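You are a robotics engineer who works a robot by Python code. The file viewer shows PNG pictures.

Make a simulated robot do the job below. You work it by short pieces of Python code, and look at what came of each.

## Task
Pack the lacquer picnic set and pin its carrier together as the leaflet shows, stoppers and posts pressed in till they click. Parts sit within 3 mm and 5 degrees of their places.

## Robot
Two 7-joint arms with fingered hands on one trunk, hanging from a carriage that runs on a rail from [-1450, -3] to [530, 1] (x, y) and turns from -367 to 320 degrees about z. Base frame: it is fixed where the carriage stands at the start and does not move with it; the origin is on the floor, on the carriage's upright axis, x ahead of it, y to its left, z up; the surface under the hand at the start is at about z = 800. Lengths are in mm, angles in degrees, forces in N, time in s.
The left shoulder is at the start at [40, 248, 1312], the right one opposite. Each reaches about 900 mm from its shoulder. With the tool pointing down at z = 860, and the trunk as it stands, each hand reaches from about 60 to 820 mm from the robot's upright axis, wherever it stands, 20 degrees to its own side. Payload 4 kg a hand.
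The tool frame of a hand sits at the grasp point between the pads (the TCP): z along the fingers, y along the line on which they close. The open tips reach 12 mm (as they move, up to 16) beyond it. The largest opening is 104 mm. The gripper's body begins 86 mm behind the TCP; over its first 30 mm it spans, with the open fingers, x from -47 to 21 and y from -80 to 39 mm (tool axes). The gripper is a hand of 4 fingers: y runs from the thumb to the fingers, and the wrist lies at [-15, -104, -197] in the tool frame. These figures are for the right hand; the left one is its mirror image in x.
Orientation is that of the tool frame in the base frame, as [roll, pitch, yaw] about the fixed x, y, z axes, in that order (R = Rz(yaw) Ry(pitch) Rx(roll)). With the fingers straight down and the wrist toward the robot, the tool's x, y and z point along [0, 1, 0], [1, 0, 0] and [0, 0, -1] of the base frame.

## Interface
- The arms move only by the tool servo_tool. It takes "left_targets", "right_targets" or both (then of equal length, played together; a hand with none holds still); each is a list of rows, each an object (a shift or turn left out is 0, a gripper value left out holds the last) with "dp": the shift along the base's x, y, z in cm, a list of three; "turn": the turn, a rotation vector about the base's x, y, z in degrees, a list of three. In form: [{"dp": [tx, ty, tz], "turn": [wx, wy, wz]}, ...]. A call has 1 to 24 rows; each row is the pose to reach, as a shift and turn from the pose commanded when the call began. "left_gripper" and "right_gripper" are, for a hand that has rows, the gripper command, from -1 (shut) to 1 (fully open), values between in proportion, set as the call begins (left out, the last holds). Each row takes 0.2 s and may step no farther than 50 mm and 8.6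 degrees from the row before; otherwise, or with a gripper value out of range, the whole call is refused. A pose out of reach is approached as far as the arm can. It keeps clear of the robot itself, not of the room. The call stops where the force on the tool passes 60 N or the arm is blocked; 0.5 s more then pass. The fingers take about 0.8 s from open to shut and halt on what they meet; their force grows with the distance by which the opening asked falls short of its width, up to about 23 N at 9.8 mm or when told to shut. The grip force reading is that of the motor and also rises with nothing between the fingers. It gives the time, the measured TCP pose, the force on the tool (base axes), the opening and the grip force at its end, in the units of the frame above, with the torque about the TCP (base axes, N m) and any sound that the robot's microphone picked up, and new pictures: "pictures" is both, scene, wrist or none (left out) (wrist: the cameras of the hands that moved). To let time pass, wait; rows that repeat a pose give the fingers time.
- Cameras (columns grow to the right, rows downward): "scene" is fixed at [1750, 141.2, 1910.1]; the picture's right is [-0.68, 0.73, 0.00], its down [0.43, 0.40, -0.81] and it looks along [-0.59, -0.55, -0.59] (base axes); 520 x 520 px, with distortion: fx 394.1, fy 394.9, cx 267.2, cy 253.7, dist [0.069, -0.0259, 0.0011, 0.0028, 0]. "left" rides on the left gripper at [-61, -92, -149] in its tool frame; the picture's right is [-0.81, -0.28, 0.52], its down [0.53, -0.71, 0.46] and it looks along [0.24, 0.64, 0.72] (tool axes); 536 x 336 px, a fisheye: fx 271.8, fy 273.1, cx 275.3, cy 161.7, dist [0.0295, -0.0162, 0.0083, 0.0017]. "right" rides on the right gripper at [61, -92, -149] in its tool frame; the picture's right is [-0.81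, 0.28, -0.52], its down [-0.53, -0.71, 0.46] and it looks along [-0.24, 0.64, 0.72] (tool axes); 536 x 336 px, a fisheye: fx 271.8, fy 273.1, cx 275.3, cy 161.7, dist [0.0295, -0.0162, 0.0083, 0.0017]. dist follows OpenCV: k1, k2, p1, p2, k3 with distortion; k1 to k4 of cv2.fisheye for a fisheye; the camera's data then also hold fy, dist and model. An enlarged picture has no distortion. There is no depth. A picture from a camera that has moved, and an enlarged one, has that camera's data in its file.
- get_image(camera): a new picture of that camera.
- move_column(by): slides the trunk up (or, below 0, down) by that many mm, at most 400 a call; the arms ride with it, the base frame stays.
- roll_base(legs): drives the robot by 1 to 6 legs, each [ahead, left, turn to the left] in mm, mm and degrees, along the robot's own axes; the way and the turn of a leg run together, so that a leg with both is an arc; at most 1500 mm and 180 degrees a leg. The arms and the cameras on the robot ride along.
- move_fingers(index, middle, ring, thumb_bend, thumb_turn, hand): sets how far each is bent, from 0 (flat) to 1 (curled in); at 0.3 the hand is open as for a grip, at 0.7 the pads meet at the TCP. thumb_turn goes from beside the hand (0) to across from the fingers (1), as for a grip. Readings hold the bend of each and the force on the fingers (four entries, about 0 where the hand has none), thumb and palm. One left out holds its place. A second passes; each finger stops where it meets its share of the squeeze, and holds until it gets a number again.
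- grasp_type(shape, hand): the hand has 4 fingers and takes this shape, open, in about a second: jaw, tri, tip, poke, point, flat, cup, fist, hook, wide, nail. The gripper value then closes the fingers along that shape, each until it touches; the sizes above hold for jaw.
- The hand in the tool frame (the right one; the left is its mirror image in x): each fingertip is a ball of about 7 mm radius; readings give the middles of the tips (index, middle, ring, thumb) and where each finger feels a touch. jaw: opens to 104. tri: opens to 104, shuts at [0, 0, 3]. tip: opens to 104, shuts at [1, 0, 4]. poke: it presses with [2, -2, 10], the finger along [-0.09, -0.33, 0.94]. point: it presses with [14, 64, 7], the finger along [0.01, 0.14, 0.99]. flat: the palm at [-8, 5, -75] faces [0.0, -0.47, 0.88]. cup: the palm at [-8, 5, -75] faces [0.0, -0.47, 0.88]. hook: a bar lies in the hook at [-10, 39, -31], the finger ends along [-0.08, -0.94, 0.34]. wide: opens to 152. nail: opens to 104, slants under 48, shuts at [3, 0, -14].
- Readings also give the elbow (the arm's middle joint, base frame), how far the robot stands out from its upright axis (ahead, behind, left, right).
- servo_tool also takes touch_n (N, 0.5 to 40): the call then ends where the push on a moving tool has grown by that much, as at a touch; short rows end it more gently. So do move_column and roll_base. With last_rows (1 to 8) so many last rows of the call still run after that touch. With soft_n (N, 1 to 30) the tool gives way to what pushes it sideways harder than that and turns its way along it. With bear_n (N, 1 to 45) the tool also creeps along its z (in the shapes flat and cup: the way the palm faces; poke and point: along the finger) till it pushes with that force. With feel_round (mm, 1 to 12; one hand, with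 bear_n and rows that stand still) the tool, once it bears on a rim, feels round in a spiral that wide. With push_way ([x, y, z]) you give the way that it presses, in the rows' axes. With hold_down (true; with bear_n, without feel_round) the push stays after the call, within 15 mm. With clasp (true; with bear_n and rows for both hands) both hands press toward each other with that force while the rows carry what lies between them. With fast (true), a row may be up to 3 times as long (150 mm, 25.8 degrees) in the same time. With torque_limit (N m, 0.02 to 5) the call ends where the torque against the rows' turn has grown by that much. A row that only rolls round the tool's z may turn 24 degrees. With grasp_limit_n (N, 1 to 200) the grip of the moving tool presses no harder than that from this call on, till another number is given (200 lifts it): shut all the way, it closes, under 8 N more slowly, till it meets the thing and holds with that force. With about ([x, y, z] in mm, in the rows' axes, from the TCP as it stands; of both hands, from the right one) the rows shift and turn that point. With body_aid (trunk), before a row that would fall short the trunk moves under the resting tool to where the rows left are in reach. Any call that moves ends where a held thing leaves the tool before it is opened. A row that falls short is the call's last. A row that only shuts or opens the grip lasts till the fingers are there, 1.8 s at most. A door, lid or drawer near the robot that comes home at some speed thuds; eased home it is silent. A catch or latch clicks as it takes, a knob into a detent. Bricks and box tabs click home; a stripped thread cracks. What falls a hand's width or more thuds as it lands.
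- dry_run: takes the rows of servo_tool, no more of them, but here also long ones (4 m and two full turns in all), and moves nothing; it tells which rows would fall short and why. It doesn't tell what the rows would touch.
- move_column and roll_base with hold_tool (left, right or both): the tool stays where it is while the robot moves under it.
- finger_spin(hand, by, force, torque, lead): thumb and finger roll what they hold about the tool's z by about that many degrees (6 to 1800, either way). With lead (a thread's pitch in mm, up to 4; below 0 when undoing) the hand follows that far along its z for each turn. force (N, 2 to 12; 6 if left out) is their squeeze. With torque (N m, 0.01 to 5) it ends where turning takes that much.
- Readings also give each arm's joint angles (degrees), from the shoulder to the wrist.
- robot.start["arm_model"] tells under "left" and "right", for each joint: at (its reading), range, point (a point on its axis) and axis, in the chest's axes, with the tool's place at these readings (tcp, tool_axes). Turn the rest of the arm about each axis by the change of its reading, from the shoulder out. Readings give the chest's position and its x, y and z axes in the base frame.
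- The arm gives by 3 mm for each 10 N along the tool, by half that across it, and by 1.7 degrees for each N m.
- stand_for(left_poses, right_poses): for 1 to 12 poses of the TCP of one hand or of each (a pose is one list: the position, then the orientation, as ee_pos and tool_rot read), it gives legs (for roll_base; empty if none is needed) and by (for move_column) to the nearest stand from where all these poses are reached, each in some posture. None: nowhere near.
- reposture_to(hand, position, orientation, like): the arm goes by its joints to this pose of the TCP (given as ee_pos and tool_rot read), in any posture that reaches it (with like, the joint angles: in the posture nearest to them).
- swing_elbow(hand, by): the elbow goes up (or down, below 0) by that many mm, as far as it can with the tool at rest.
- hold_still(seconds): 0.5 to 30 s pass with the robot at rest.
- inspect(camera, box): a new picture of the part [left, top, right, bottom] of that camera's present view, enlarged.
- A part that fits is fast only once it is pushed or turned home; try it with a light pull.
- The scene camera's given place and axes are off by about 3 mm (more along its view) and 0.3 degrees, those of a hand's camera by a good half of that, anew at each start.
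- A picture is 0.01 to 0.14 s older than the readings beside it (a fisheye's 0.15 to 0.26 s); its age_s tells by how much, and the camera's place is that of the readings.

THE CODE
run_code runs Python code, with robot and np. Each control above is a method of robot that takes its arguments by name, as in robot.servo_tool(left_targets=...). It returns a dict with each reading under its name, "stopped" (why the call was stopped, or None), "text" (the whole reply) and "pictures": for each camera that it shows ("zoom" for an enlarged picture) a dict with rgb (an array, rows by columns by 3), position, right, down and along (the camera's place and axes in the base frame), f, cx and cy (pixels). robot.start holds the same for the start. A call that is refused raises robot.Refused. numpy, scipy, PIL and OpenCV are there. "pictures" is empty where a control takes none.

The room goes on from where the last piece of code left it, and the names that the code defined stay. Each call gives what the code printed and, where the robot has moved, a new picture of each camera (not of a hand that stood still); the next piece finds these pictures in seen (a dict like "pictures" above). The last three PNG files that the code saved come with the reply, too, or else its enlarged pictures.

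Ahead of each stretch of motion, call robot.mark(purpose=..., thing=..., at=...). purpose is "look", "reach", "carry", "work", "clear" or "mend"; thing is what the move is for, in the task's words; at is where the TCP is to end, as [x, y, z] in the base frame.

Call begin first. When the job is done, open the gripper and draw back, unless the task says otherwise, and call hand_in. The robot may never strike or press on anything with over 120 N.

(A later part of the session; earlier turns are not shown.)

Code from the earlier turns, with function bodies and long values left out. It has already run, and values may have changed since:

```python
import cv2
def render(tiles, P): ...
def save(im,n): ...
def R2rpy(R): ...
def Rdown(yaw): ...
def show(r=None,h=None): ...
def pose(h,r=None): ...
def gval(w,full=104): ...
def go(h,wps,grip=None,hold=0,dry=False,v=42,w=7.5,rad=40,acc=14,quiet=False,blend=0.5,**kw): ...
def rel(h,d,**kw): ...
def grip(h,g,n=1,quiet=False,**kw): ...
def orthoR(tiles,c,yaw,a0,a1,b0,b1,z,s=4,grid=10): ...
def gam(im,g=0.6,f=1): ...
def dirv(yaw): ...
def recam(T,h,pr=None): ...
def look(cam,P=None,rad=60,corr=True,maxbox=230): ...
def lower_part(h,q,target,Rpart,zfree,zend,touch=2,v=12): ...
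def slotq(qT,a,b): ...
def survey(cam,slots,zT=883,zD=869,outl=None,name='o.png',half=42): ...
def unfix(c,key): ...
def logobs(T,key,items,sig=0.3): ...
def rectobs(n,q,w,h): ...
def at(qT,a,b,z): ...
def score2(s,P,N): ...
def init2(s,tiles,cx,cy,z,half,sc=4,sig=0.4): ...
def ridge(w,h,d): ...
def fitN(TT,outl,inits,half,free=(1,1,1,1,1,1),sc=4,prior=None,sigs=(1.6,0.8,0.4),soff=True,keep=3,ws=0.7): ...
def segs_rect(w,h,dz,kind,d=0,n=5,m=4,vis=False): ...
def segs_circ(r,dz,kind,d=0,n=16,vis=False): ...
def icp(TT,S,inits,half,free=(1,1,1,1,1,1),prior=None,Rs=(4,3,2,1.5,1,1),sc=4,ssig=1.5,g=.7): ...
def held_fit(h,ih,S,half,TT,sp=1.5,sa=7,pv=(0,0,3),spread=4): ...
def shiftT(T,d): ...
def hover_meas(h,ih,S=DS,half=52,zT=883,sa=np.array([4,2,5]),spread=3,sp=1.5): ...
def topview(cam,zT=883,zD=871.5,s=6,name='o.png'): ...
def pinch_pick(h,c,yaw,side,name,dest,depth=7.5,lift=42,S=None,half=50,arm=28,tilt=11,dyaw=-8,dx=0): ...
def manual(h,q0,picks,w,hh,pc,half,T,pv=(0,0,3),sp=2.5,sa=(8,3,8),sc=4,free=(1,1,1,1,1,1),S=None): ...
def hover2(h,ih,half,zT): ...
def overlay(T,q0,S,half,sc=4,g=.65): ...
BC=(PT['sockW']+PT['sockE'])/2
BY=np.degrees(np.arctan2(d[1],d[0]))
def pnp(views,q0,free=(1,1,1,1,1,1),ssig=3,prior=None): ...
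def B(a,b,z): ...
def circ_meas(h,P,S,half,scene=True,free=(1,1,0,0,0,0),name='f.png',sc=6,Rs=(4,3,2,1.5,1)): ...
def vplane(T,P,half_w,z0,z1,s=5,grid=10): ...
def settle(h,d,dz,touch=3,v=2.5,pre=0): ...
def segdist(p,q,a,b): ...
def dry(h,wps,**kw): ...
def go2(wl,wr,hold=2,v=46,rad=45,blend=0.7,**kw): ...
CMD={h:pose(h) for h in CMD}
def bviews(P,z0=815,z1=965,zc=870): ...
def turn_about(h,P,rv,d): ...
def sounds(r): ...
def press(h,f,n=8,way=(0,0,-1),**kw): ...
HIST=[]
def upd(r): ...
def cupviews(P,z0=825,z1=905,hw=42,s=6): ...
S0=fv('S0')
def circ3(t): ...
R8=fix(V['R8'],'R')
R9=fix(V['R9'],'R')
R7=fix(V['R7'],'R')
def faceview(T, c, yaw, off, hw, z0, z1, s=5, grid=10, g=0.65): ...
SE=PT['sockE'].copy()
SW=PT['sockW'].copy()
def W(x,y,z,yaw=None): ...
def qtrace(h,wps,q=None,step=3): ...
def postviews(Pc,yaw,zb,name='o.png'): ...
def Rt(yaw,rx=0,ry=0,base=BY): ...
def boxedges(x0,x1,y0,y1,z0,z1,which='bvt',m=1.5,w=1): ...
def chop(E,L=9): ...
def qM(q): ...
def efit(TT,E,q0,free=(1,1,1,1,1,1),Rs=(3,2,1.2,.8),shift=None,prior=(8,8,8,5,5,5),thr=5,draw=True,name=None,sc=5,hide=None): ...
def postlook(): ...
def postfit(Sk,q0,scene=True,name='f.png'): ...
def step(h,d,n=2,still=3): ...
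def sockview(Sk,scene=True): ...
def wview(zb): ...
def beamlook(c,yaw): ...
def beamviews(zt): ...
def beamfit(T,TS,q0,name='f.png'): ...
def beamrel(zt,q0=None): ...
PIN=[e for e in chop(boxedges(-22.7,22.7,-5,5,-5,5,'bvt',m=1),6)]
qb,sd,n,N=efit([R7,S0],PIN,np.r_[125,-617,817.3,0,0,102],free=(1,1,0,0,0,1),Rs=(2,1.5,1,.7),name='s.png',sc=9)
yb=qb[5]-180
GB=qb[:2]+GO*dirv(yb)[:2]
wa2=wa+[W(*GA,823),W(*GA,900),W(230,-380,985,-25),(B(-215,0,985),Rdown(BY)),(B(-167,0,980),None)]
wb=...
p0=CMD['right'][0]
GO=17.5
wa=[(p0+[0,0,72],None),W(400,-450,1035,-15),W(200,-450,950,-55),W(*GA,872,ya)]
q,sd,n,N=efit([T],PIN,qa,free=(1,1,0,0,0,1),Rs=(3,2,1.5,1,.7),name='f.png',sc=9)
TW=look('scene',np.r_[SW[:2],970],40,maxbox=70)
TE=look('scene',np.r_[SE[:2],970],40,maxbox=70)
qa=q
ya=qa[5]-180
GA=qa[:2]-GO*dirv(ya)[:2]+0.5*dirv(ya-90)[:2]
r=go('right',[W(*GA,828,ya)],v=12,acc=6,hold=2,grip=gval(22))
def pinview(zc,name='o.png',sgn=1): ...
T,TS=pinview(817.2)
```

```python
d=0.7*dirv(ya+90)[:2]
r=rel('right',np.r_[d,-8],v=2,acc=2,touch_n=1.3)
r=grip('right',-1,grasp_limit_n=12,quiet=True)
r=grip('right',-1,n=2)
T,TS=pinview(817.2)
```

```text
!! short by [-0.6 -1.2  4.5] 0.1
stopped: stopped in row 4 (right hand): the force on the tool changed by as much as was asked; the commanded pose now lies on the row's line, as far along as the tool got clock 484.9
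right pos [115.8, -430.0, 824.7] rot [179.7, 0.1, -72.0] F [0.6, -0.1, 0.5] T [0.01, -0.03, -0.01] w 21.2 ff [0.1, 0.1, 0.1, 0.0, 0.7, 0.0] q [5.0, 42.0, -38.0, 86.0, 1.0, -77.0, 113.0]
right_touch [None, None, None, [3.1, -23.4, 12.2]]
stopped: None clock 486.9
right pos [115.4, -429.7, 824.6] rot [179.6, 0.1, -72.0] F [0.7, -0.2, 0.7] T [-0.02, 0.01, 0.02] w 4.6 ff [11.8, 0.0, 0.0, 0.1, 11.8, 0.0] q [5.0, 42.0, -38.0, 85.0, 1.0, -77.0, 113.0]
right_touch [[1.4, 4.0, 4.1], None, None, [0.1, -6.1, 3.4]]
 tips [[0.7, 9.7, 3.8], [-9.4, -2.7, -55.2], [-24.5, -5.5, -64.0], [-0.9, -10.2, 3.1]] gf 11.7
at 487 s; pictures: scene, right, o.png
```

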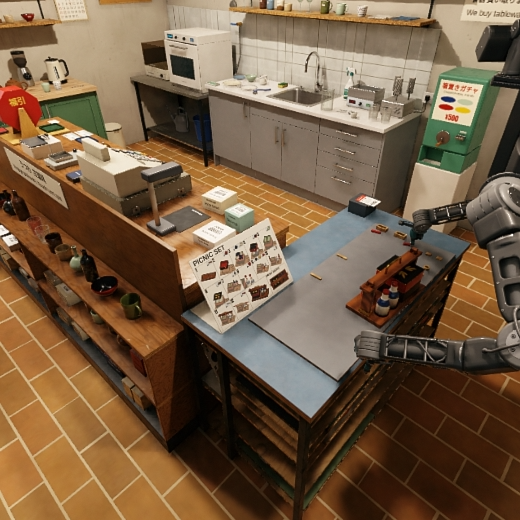

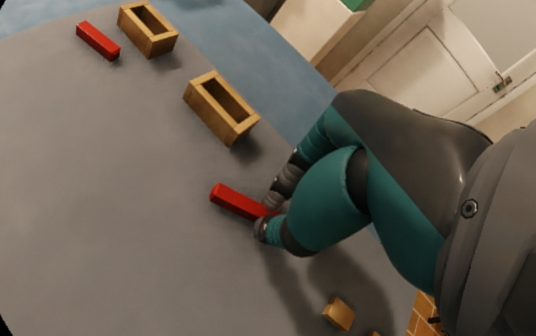

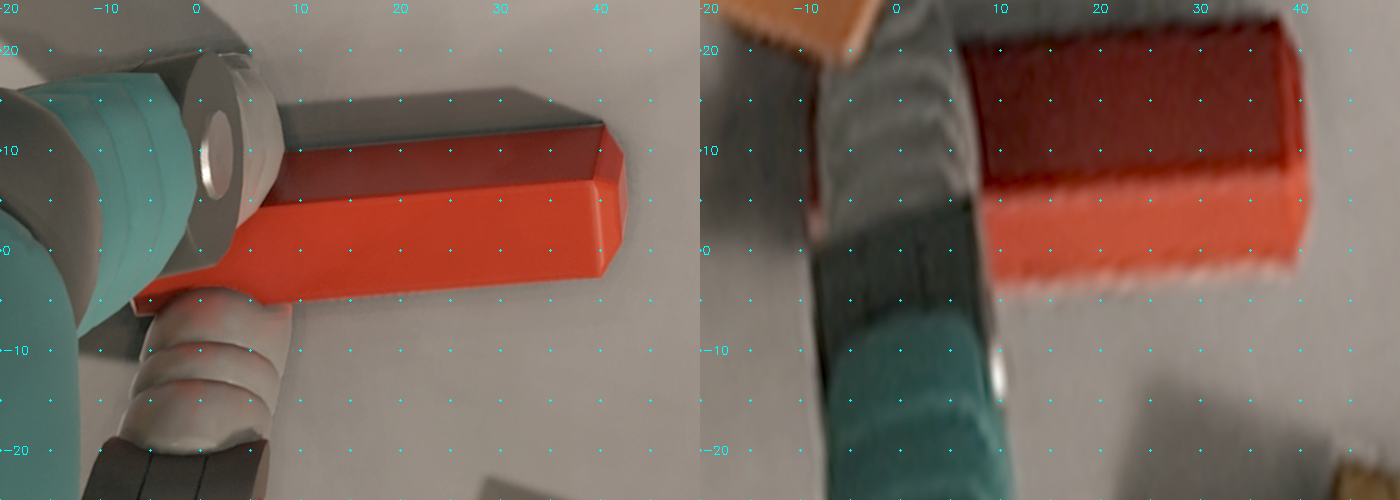

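```python
robot.mark(purpose='carry',thing='pin 1',at=list(np.round(B(-167,0,982))))
p0=CMD['right'][0]
wps=[(p0+[0,0,70],None),W(220,-370,990,-30),(B(-240,0,992),Rdown(-8.3)),(B(-210,0,988),None)]
if dry('right',wps): r=go('right',wps,hold=3,v=32,acc=9,rad=35)
print(CMD['right'][0])
def pinlook(sgn=1):
    p,R=CMD['right'];c=p+R@[sgn*20,0,7]
    S_=SW if sgn>0 else SE
    T=look('right',c,32,maxbox=100)+look('right',np.r_[S_[:2],975],30,maxbox=100);TS=look('scene',c,36,maxbox=60)+look('scene',np.r_[S_[:2],975],30,maxbox=60)
    return T,TS
PIN=chop(boxedges(-23.1,23.1,-4.95,4.95,-4.95,4.95,'bvt',m=1),5)
T,TS=pinlook()
p,R=CMD['right'];c=p+R@[16.5,0,7.3]
save(np.vstack([np.hstack([gam(orthoR(t,SW,BY,-75,15,-25,25,z,8,5)) for z in (c[2]+5,968.5)]) for t in (T,TS)]),'o.png')
```

```text
stopped: None clock 490.6
right pos [327.0, -317.3, 987.8] rot [-179.6, 0.1, -8.4] F [0.1, 0.3, 0.0] T [-0.01, 0.01, -0.02] w 4.6 ff [11.0, 0.0, 0.0, 0.0, 11.0, 0.1] q [-5.0, 59.0, -50.0, 137.0, -8.0, -76.0, 82.0]
right_touch [[0.5, 3.1, 3.2], None, None, [0.4, -7.0, 2.7]]
[ 327.18550618 -317.96324741  987.9       ]
at 491 s; pictures: scene, right, o.png
```

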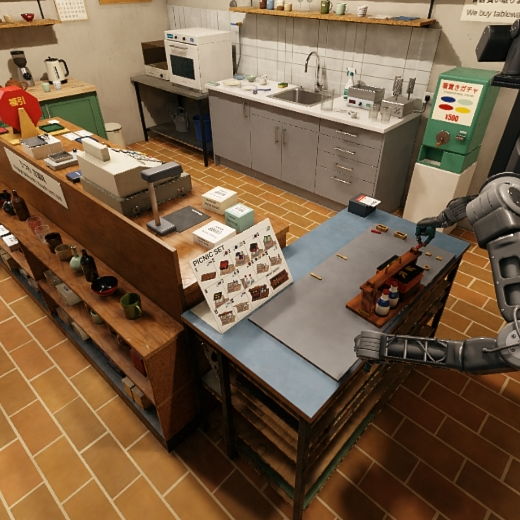

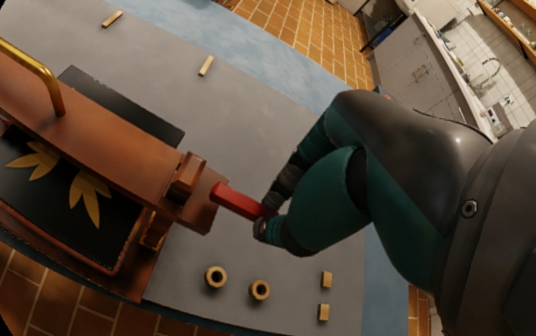

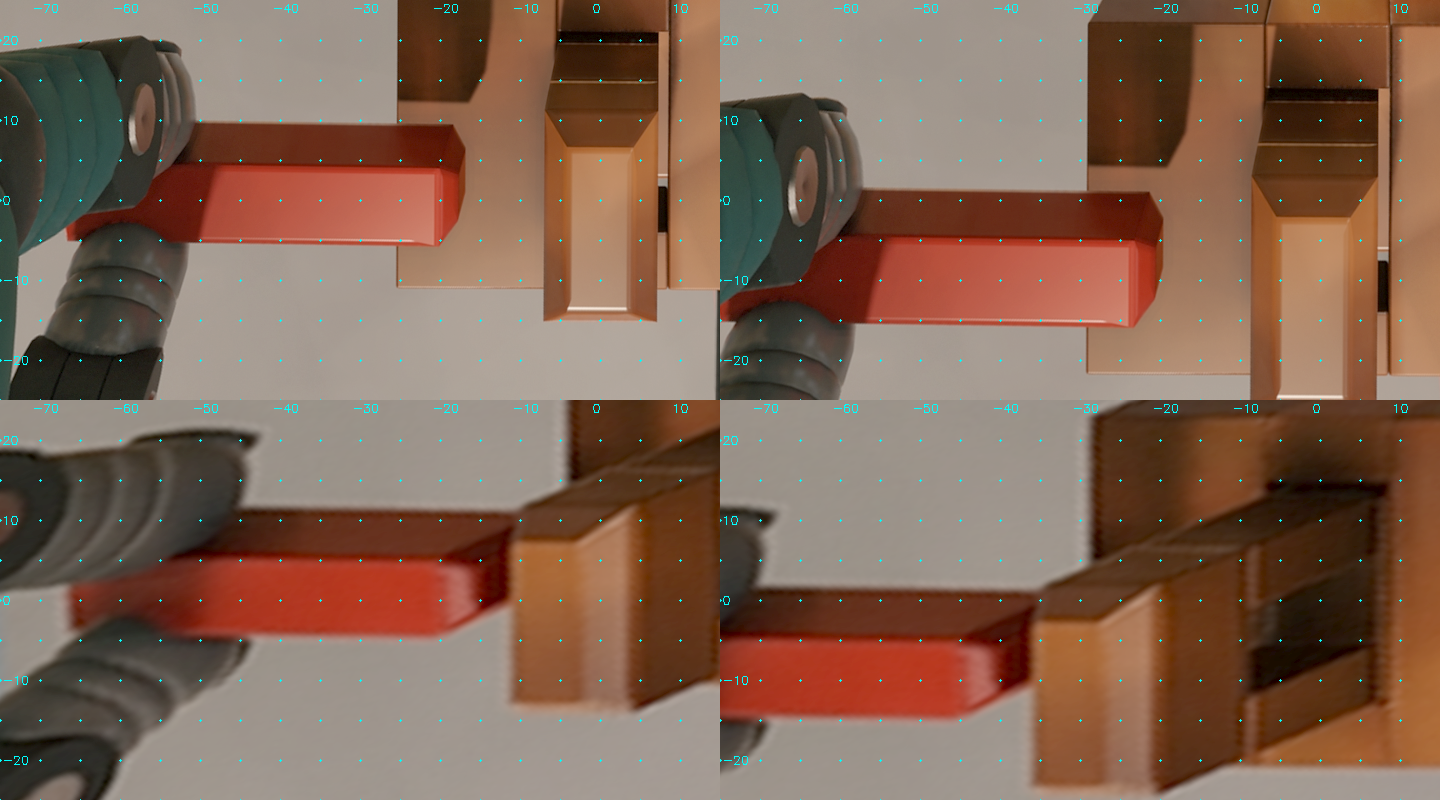

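```python
TEN=chop(boxedges(-6.95,6.95,-12.85,12.85,-6,12.9,'vt',m=1),5)   # origin at the hole's middle
HZ=974.6
def pinfit(T,TS,sgn,q0,name='f.png',free=(1,1,1,1,1,1),hide=None):
    S_=SW if sgn>0 else SE;H=np.r_[S_[:2],HZ];sh=[]
    for t,nm in ((T,'hand'),(TS,'scene')):
        best=None
        for dx,dy in ((0,0),(1.5,0),(-1.5,0),(0,1.5),(0,-1.5)):
            qq,sd,n,N=efit([t],TEN,np.r_[H+[dx,dy,0],0,0,BY],free=(1,1,0,0,0,0),Rs=(1.5,1,.7))
            if best is None or n>best[0]: best=(n,qq,N)
        sh.append(best[1][:3]-H);print(nm,'tenon',np.round(sh[-1],2),best[0],best[2])
    q,sd,n,N=efit([T,TS],PIN,q0,shift=sh,free=free,Rs=(2,1.5,1,.7),name=name,sc=10,hide=hide)
    a=np.r_[dirv(BY)[:2],0];b=np.array([-a[1],a[0],0]);M=qM(q)
    for nm,s in (('lead',sgn),('mid',0),('tail',-sgn)): d=q[:3]+M@[s*25,0,0]-H;print(nm,round(d@a,2),round(d@b,2),round(d[2],2))
    print('roll,pitch,yaw',np.round(q[3:]-[0,0,BY],2),sd,n,N);return q,sh
q,sh=pinfit(T,TS,1,np.r_[B(-193.3,0,980.8),0,0,BY-.4])
```

```text
hand tenon [ 0.1 -0.9  0. ] 20 20
scene tenon [-0.92 -0.34  0.  ] 21 22
lead -19.62 -0.65 4.01
mid -44.61 -0.16 4.38
tail -69.6 0.32 4.75
roll,pitch,yaw [ 3.81  0.84 -1.11] [0.17 0.14 0.25 0.76 0.47 0.37] 62 67
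at 491 s; pictures: f.png
```

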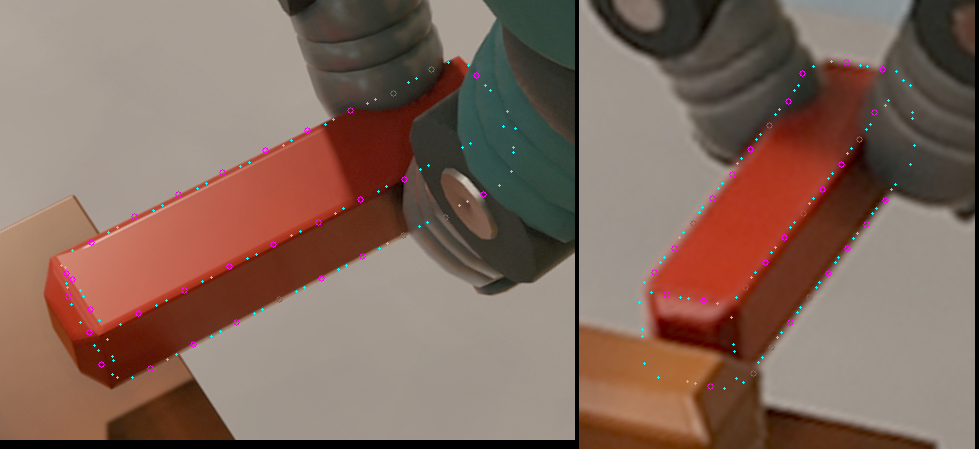

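```python
A_=np.r_[dirv(BY)[:2],0];B_=np.array([-A_[1],A_[0],0]);Z_=np.array([0,0,1.])
def ab(a,b,z): return a*A_+b*B_+z*Z_
p,R=CMD['right'];pc=p+R@[16.5,0,7.3]
pt,Rr=turn_about('right',pc,ab(-3,-0.4,0.8),ab(7.5,0.5,-4.3))
r=go('right',[(pt,Rr)],v=3.5,acc=3,w=1.3,hold=2,blend=0.5)
T,TS=pinlook()
save(np.vstack([np.hstack([gam(orthoR(t,SW,BY,-60,30,-25,25,z,8,5)) for z in (979.6,987.5)]) for t in (T,TS)]),'o.png')
q,sh=pinfit(T,TS,1,np.r_[B(-186,0,974.8),1,0,BY]);print(CMD['right'][0])
```

```text
stopped: None clock 491.7
right pos [334.9, -317.8, 982.3] rot [177.2, -0.4, -7.7] F [-0.2, 0.3, 0.7] T [-0.02, 0.01, -0.02] w 4.6 ff [11.0, 0.1, 0.0, 0.0, 11.0, 0.1] q [-6.0, 58.0, -52.0, 136.0, -14.0, -75.0, 83.0]
right_touch [[1.5, 4.1, 3.3], None, None, [0.6, -5.7, 2.8]]
hand tenon [ 0.73 -0.05  0.  ] 21 22
scene tenon [-0.75 -0.23  0.  ] 20 21
lead -9.5 -0.63 -0.43
mid -34.42 0.37 1.3
tail -59.34 1.36 3.03
roll,pitch,yaw [ 1.08  3.97 -2.28] [0.15 0.16 0.25 0.84 0.53 0.39] 51 62
[ 334.7708824  -317.79520364  982.85586271]
at 492 s; pictures: scene, right, o.png, f.png
```

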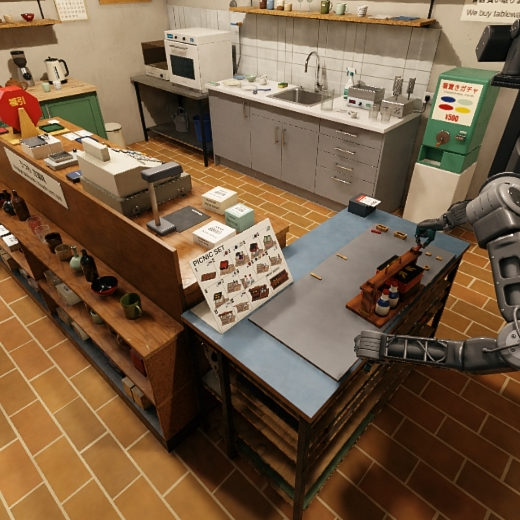

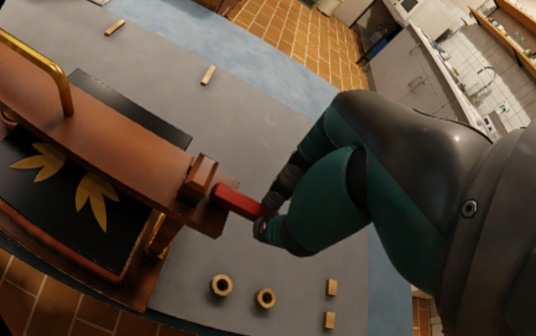

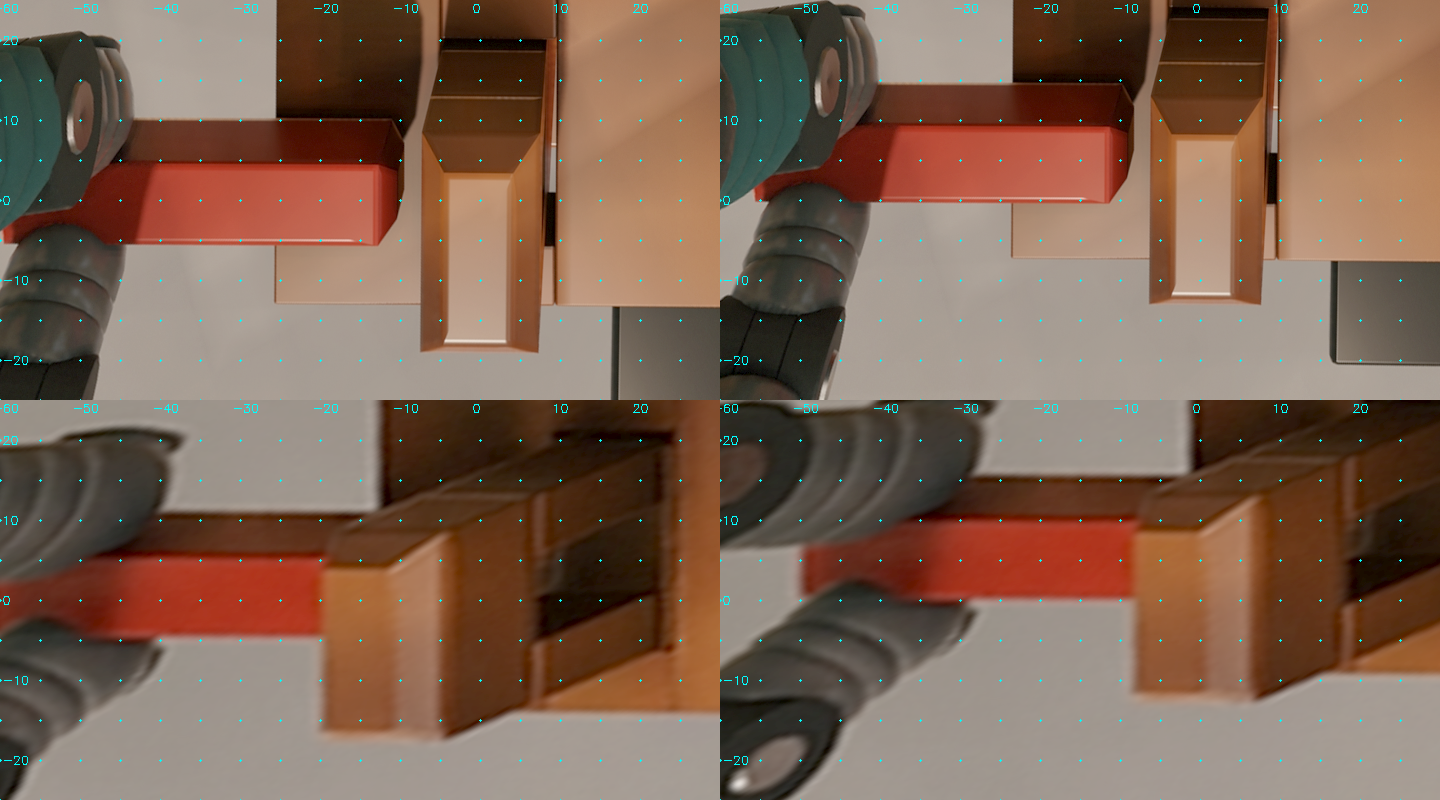

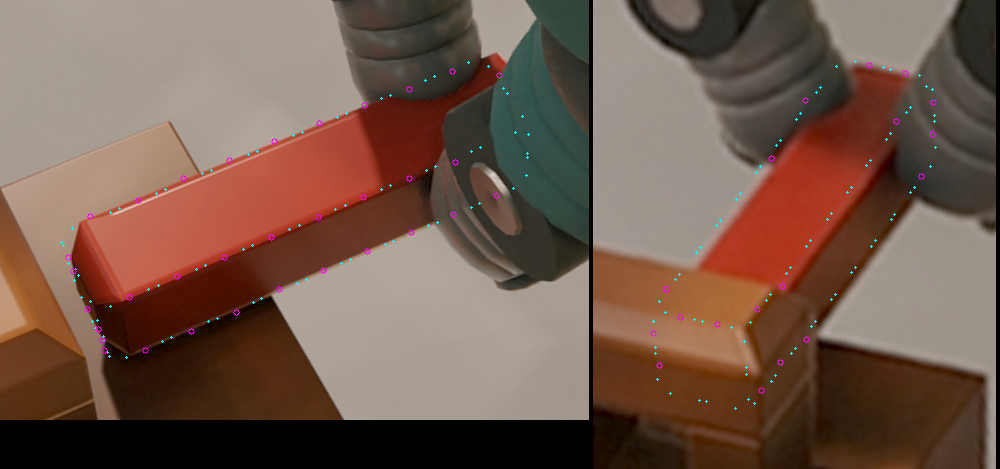

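```python
robot.mark(purpose='work',thing='pin 1',at=list(np.round(CMD['right'][0]+ab(37,0,0))))
r=rel('right',ab(34.5,0,0),v=2.5,acc=2.5,touch_n=2.5)
T,TS=pinlook()
save(np.vstack([np.hstack([gam(orthoR(t,SW,BY,-45,45,-25,25,z,8,5)) for z in (979.6,987.5)]) for t in (T,TS)]),'o.png');print(CMD['right'][0])
```

```text
HEARD pop, pop
!! short by [-20.7  -0.1   1.2] 0.2
stopped: stopped in row 9 (right hand): the force on the tool changed by as much as was asked; the commanded pose now lies on the row's line, as far along as the tool got clock 494.1
right pos [348.5, -320.1, 984.1] rot [177.2, -0.3, -7.7] F [-2.0, 0.4, -0.2] T [-0.01, 0.03, -0.02] w 4.6 ff [10.9, 0.0, 0.0, 0.1, 11.1, 0.0] q [-5.0, 54.0, -52.0, 136.0, -14.0, -77.0, 81.0]
right_touch [[0.6, 4.3, 3.5], None, None, [-0.2, -5.5, 3.0]]
[ 348.5 -320.1  984.1]
at 494 s; pictures: scene, right, o.png
```

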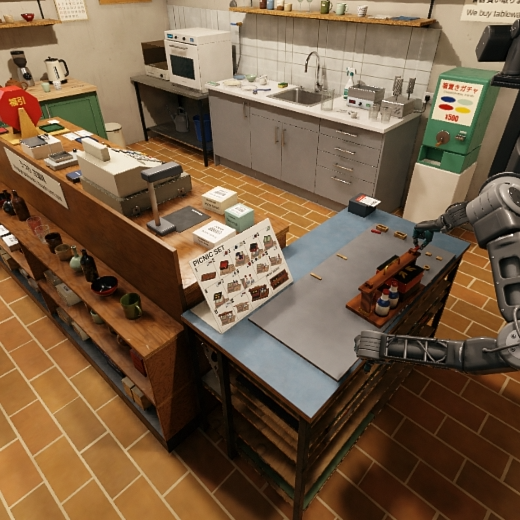

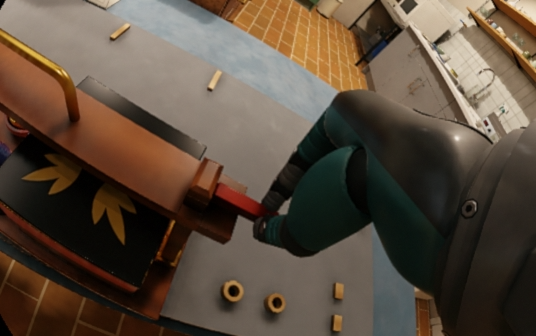

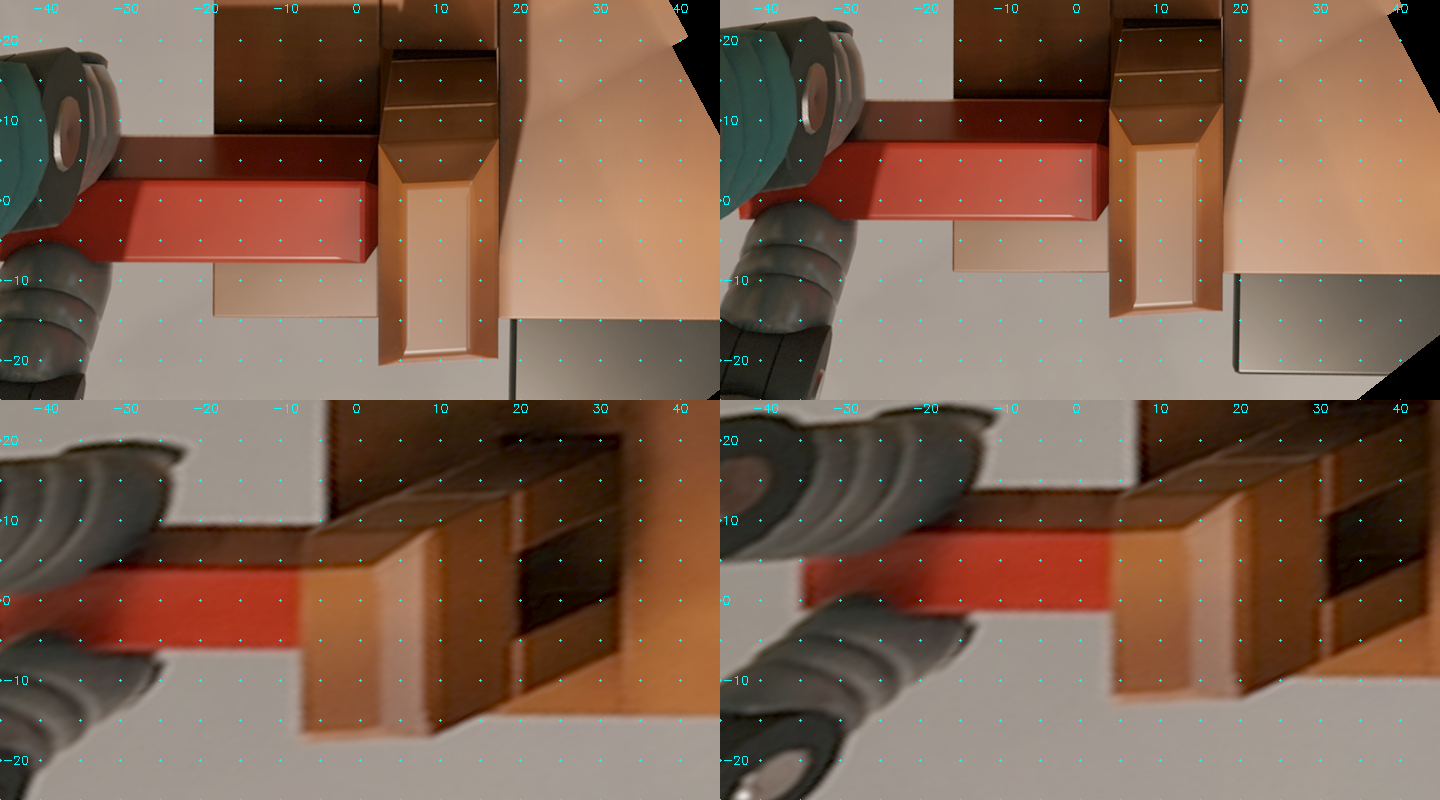

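```python
TS=[]
for P_ in (B(150,0,850),B(150,0,900),B(150,0,965),B(-150,0,965),B(75,0,900),B(0,0,980)): TS+=look('scene',P_,48,maxbox=80)
def sideview(T,b,a0,a1,z0,z1,s=4):
    U,Z=np.meshgrid(np.arange(a0,a1,1/s),np.arange(z1,z0,-1/s));Wd=np.r_[BC[:2],0]+b*B_+U[...,None]*A_+Z[...,None]*Z_
    im=gam(render(T,Wd),.65).copy()
    for gz in range(int(np.ceil(z0/10)*10),int(z1),10):
        cv2.putText(im,str(gz),(1,int((z1-gz)*s)+4),0,0.38,(0,255,255),1)
        for ga in range(int(np.ceil(a0/10)*10),int(a1),10):
            cv2.circle(im,(int((ga-a0)*s),int((z1-gz)*s)),1,(0,255,255),-1)
            if ga%20==0: cv2.putText(im,str(ga),(int((ga-a0)*s)-10,12),0,0.38,(0,255,255),1)
    return im
TH=look('right',np.r_[SW[:2],850],36,maxbox=110)+look('right',np.r_[SW[:2],910],40,maxbox=110)+look('right',np.r_[SW[:2],960],40,maxbox=110)
save(np.hstack([faceview(TS,SE,BY,7,45,815,1005,5),sideview(TS,20,115,195,815,1005,5),sideview(TH,20,-190,-110,815,1005,5)]),'v.png')
print(HIST[-1][-700:])
```

```text
8.9], [-24.8, -4.2, -66.2], [-0.1, -11.1, 3.2]]
right_touch: [[0.6, 4.3, 3.5], -, -, [-0.2, -5.5, 3.0]]
right_joint angles: [-5.1, 54.0, -52.5, 135.6, -14.4, -77.2, 81.0]
right_elbow: [33.9, -57.9, 1227.7]
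right joints allow a turn about the tool's z of: [90.0, -300.0]
trunk travel left (down, up): [-560.0, 203.0]
robot x, y, heading: [526.6, 3.3, -87.9]
stands out: [352.0, 210.0, 575.0, 574.0]
chest position: [527.3, 0.6, 1437.9]
chest axes: [[0.0392, -0.9992, -0.0001], [0.9992, 0.0392, -0.0003], [0.0003, 0.0, 1.0]]
heard: pop, pop
stopped in row 9 (right hand): the force on the tool changed by as much as was asked; the commanded pose now lies on the row's line, as far along as the tool got
at 494 s; pictures: v.png
```

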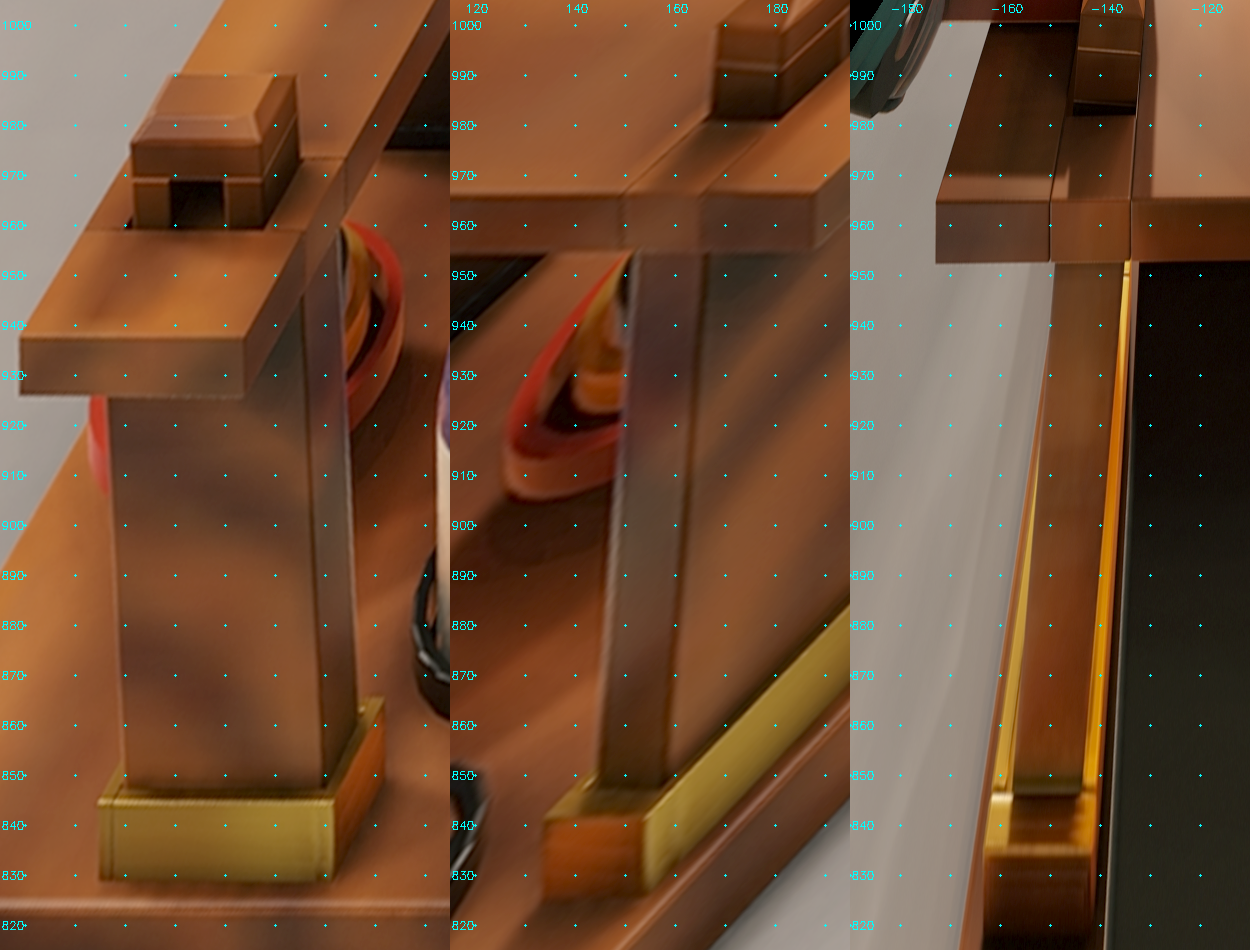

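```python
robot.mark(purpose='mend',thing='pin 1',at=list(np.round(CMD['right'][0]+ab(-22,0,0))))
r=rel('right',ab(-22,0,0),v=3,acc=3,hold=3)
def frameview():
    TS=[]
    for P_ in (B(150,0,850),B(150,0,900),B(150,0,965),B(-150,0,965)): TS+=look('scene',P_,48,maxbox=80)
    TH=look('right',np.r_[SW[:2],850],36,maxbox=110)+look('right',np.r_[SW[:2],910],40,maxbox=110)+look('right',np.r_[SW[:2],960],40,maxbox=110)
    save(np.hstack([faceview(TS,SE,BY,7,45,815,1005,5),sideview(TS,20,115,195,815,1005,5),sideview(TH,20,-190,-110,815,1005,5),faceview(TS,SW,BY,7,35,815,1005,5)]),'v.png')
frameview()
```

```text
stopped: None clock 496.3
right pos [326.7, -317.0, 982.7] rot [177.2, -0.5, -7.6] F [0.1, -0.2, 0.1] T [-0.01, -0.01, 0.02] w 4.6 ff [10.8, 0.0, 0.1, 0.0, 10.9, 0.1] q [-7.0, 59.0, -51.0, 137.0, -13.0, -74.0, 84.0]
right_touch [[1.1, 4.7, 3.7], None, None, [1.1, -5.8, 2.5]]
at 496 s; pictures: scene, right, v.png
```

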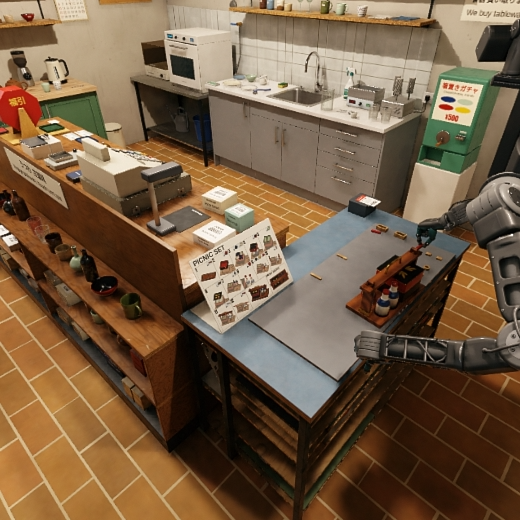

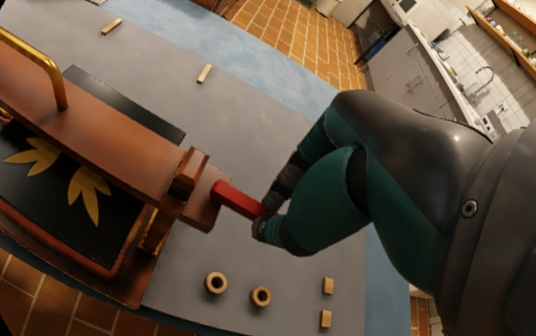

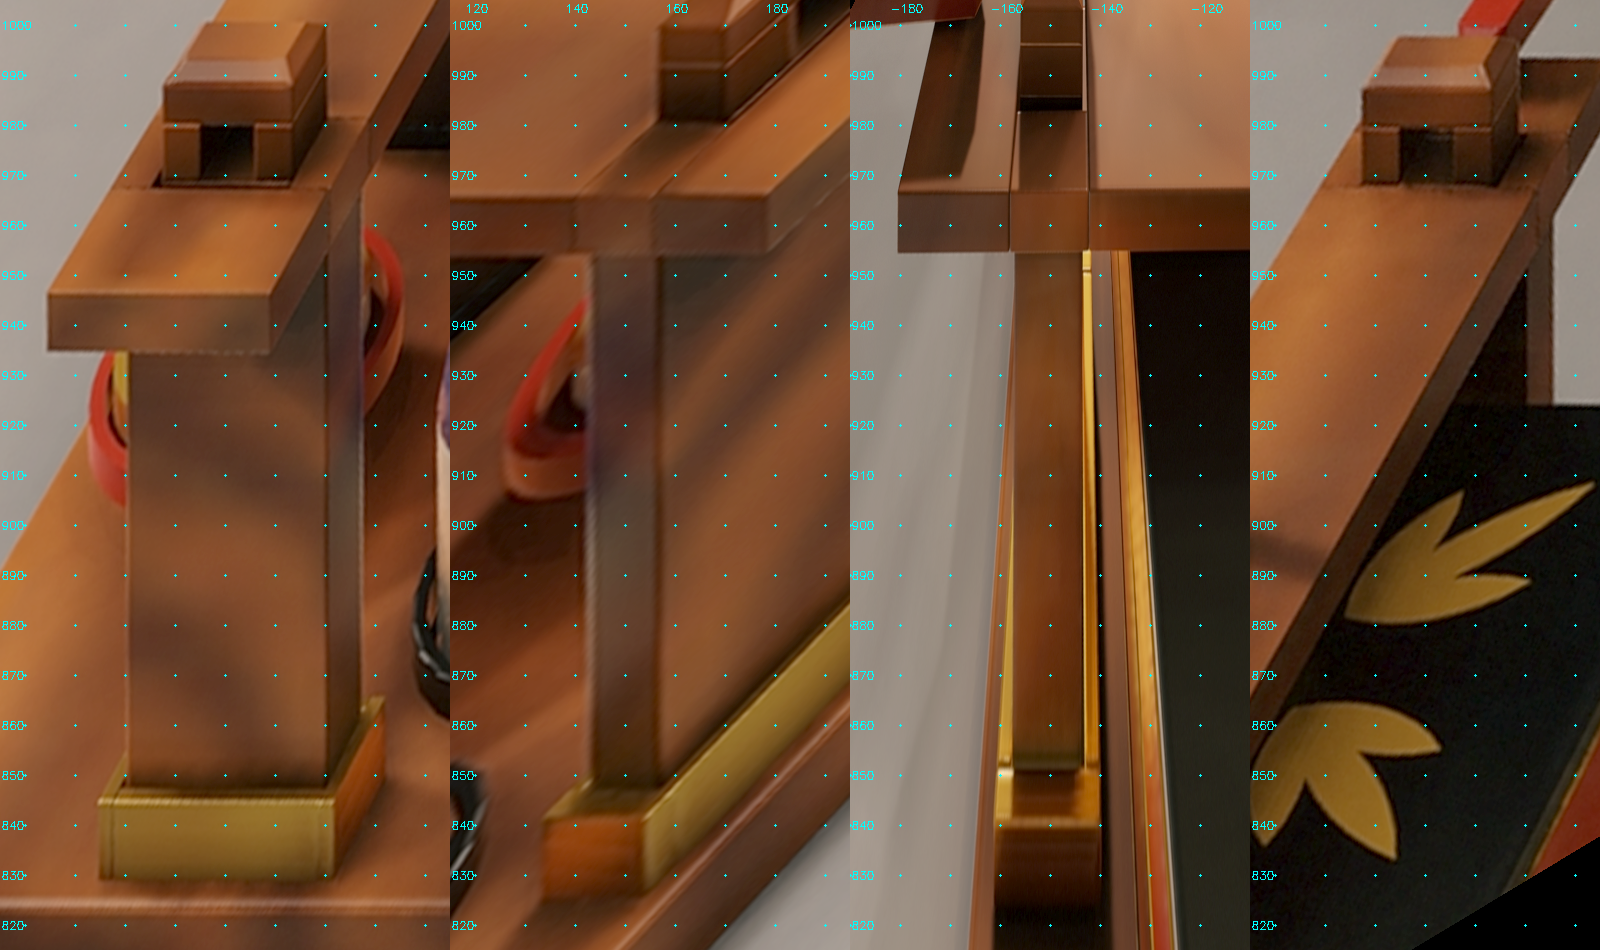

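```python
def pinpics(sgn=1,zt=978.6):
    S_=SW if sgn>0 else SE
    T,TS=pinlook(sgn);lo,hi=(-62,28) if sgn>0 else (-28,62)
    save(np.vstack([np.hstack([gam(orthoR(t,S_,BY,lo,hi,-22,24,z,9,5)) for z in (zt,987.5)]) for t in (T,TS)]),'o.png');print(CMD['right'][0],np.round(T[0]['position']-np.r_[S_[:2],zt]));return T,TS
robot.mark(purpose='work',thing='pin 1',at=list(np.round(B(-173,0,982))))
p,R=CMD['right'];lead=p+R@[41,0,7.3]
pt,Rr=turn_about('right',lead,ab(0,2.2,0),ab(8,0,-2.6))
r=go('right',[(pt,Rr)],v=2,acc=2,w=0.7,hold=2,blend=0.5)
T,TS=pinpics()
```

```text
stopped: None clock 497.8
right pos [336.4, -317.4, 982.3] rot [177.0, 1.4, -7.7] F [0.1, -0.6, -0.4] T [0.01, -0.02, -0.03] w 4.7 ff [11.3, 0.0, 0.0, 0.0, 11.2, 0.0] q [-6.0, 56.0, -52.0, 136.0, -15.0, -77.0, 81.0]
right_touch [[0.5, 3.6, 3.6], None, None, [-0.6, -6.3, 2.9]]
[ 335.65228318 -317.88886783  982.33293689] [ 25.  91. 145.]
at 498 s; pictures: scene, right, o.png
```

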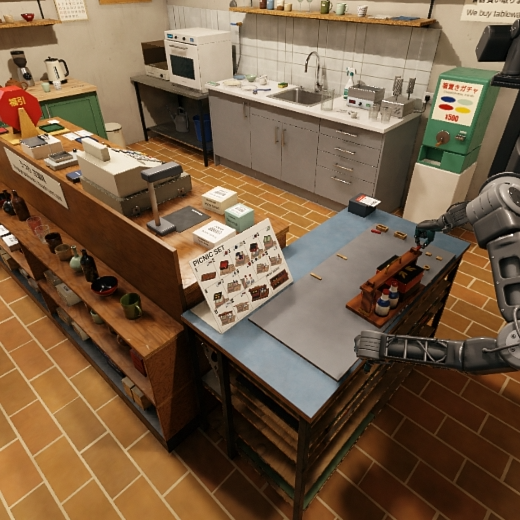

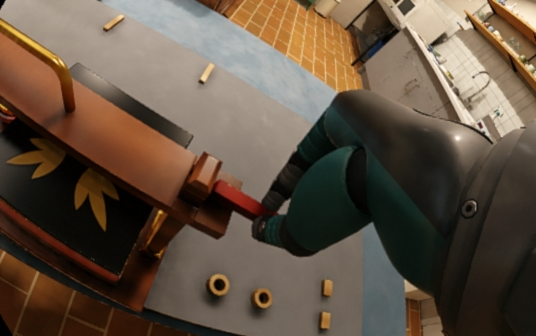

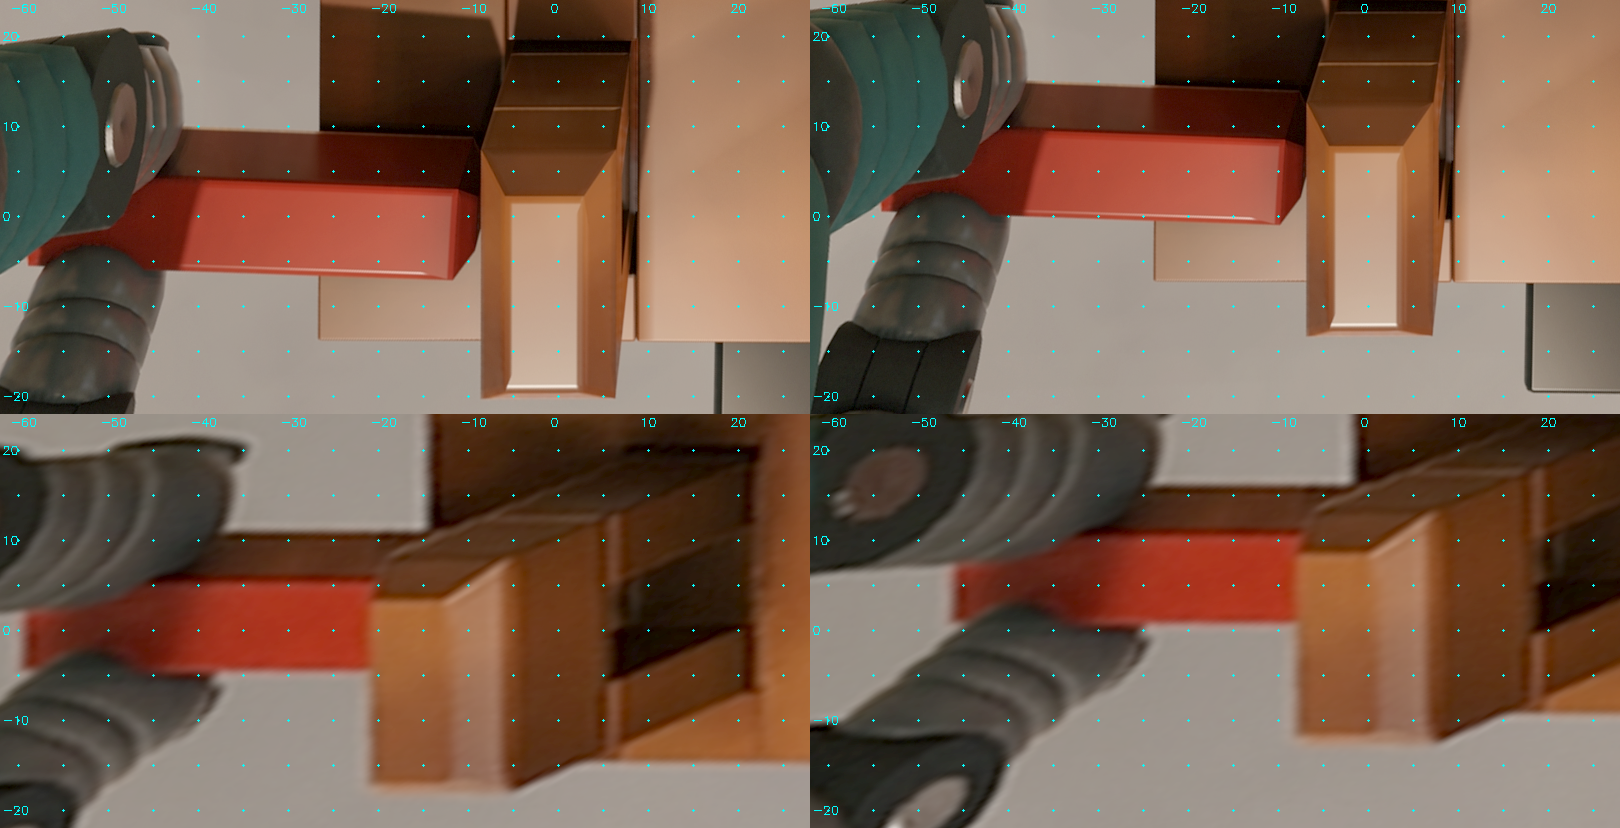

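```python
T,TS=pinpics()
c=B(-175,0,974)
def persp(T,c,hw,hh,s=12,g=.6):
    C=T[0]['position'];d=c-C;D=np.linalg.norm(d);d/=D;rt=np.cross(d,[0,0,1.]);rt/=np.linalg.norm(rt);dn=np.cross(d,rt)
    X,Y=np.meshgrid(np.arange(-hw,hw,1/s),np.arange(-hh,hh,1/s));return gam(render(T,c+X[...,None]*rt+Y[...,None]*dn),g)
save(np.hstack([persp(T,c,36,28),persp(TS,c,30,28)]),'f.png')
```

```text
[ 335.65228318 -317.88886783  982.33293689] [ 25.  91. 145.]
at 498 s; pictures: o.png, f.png
```

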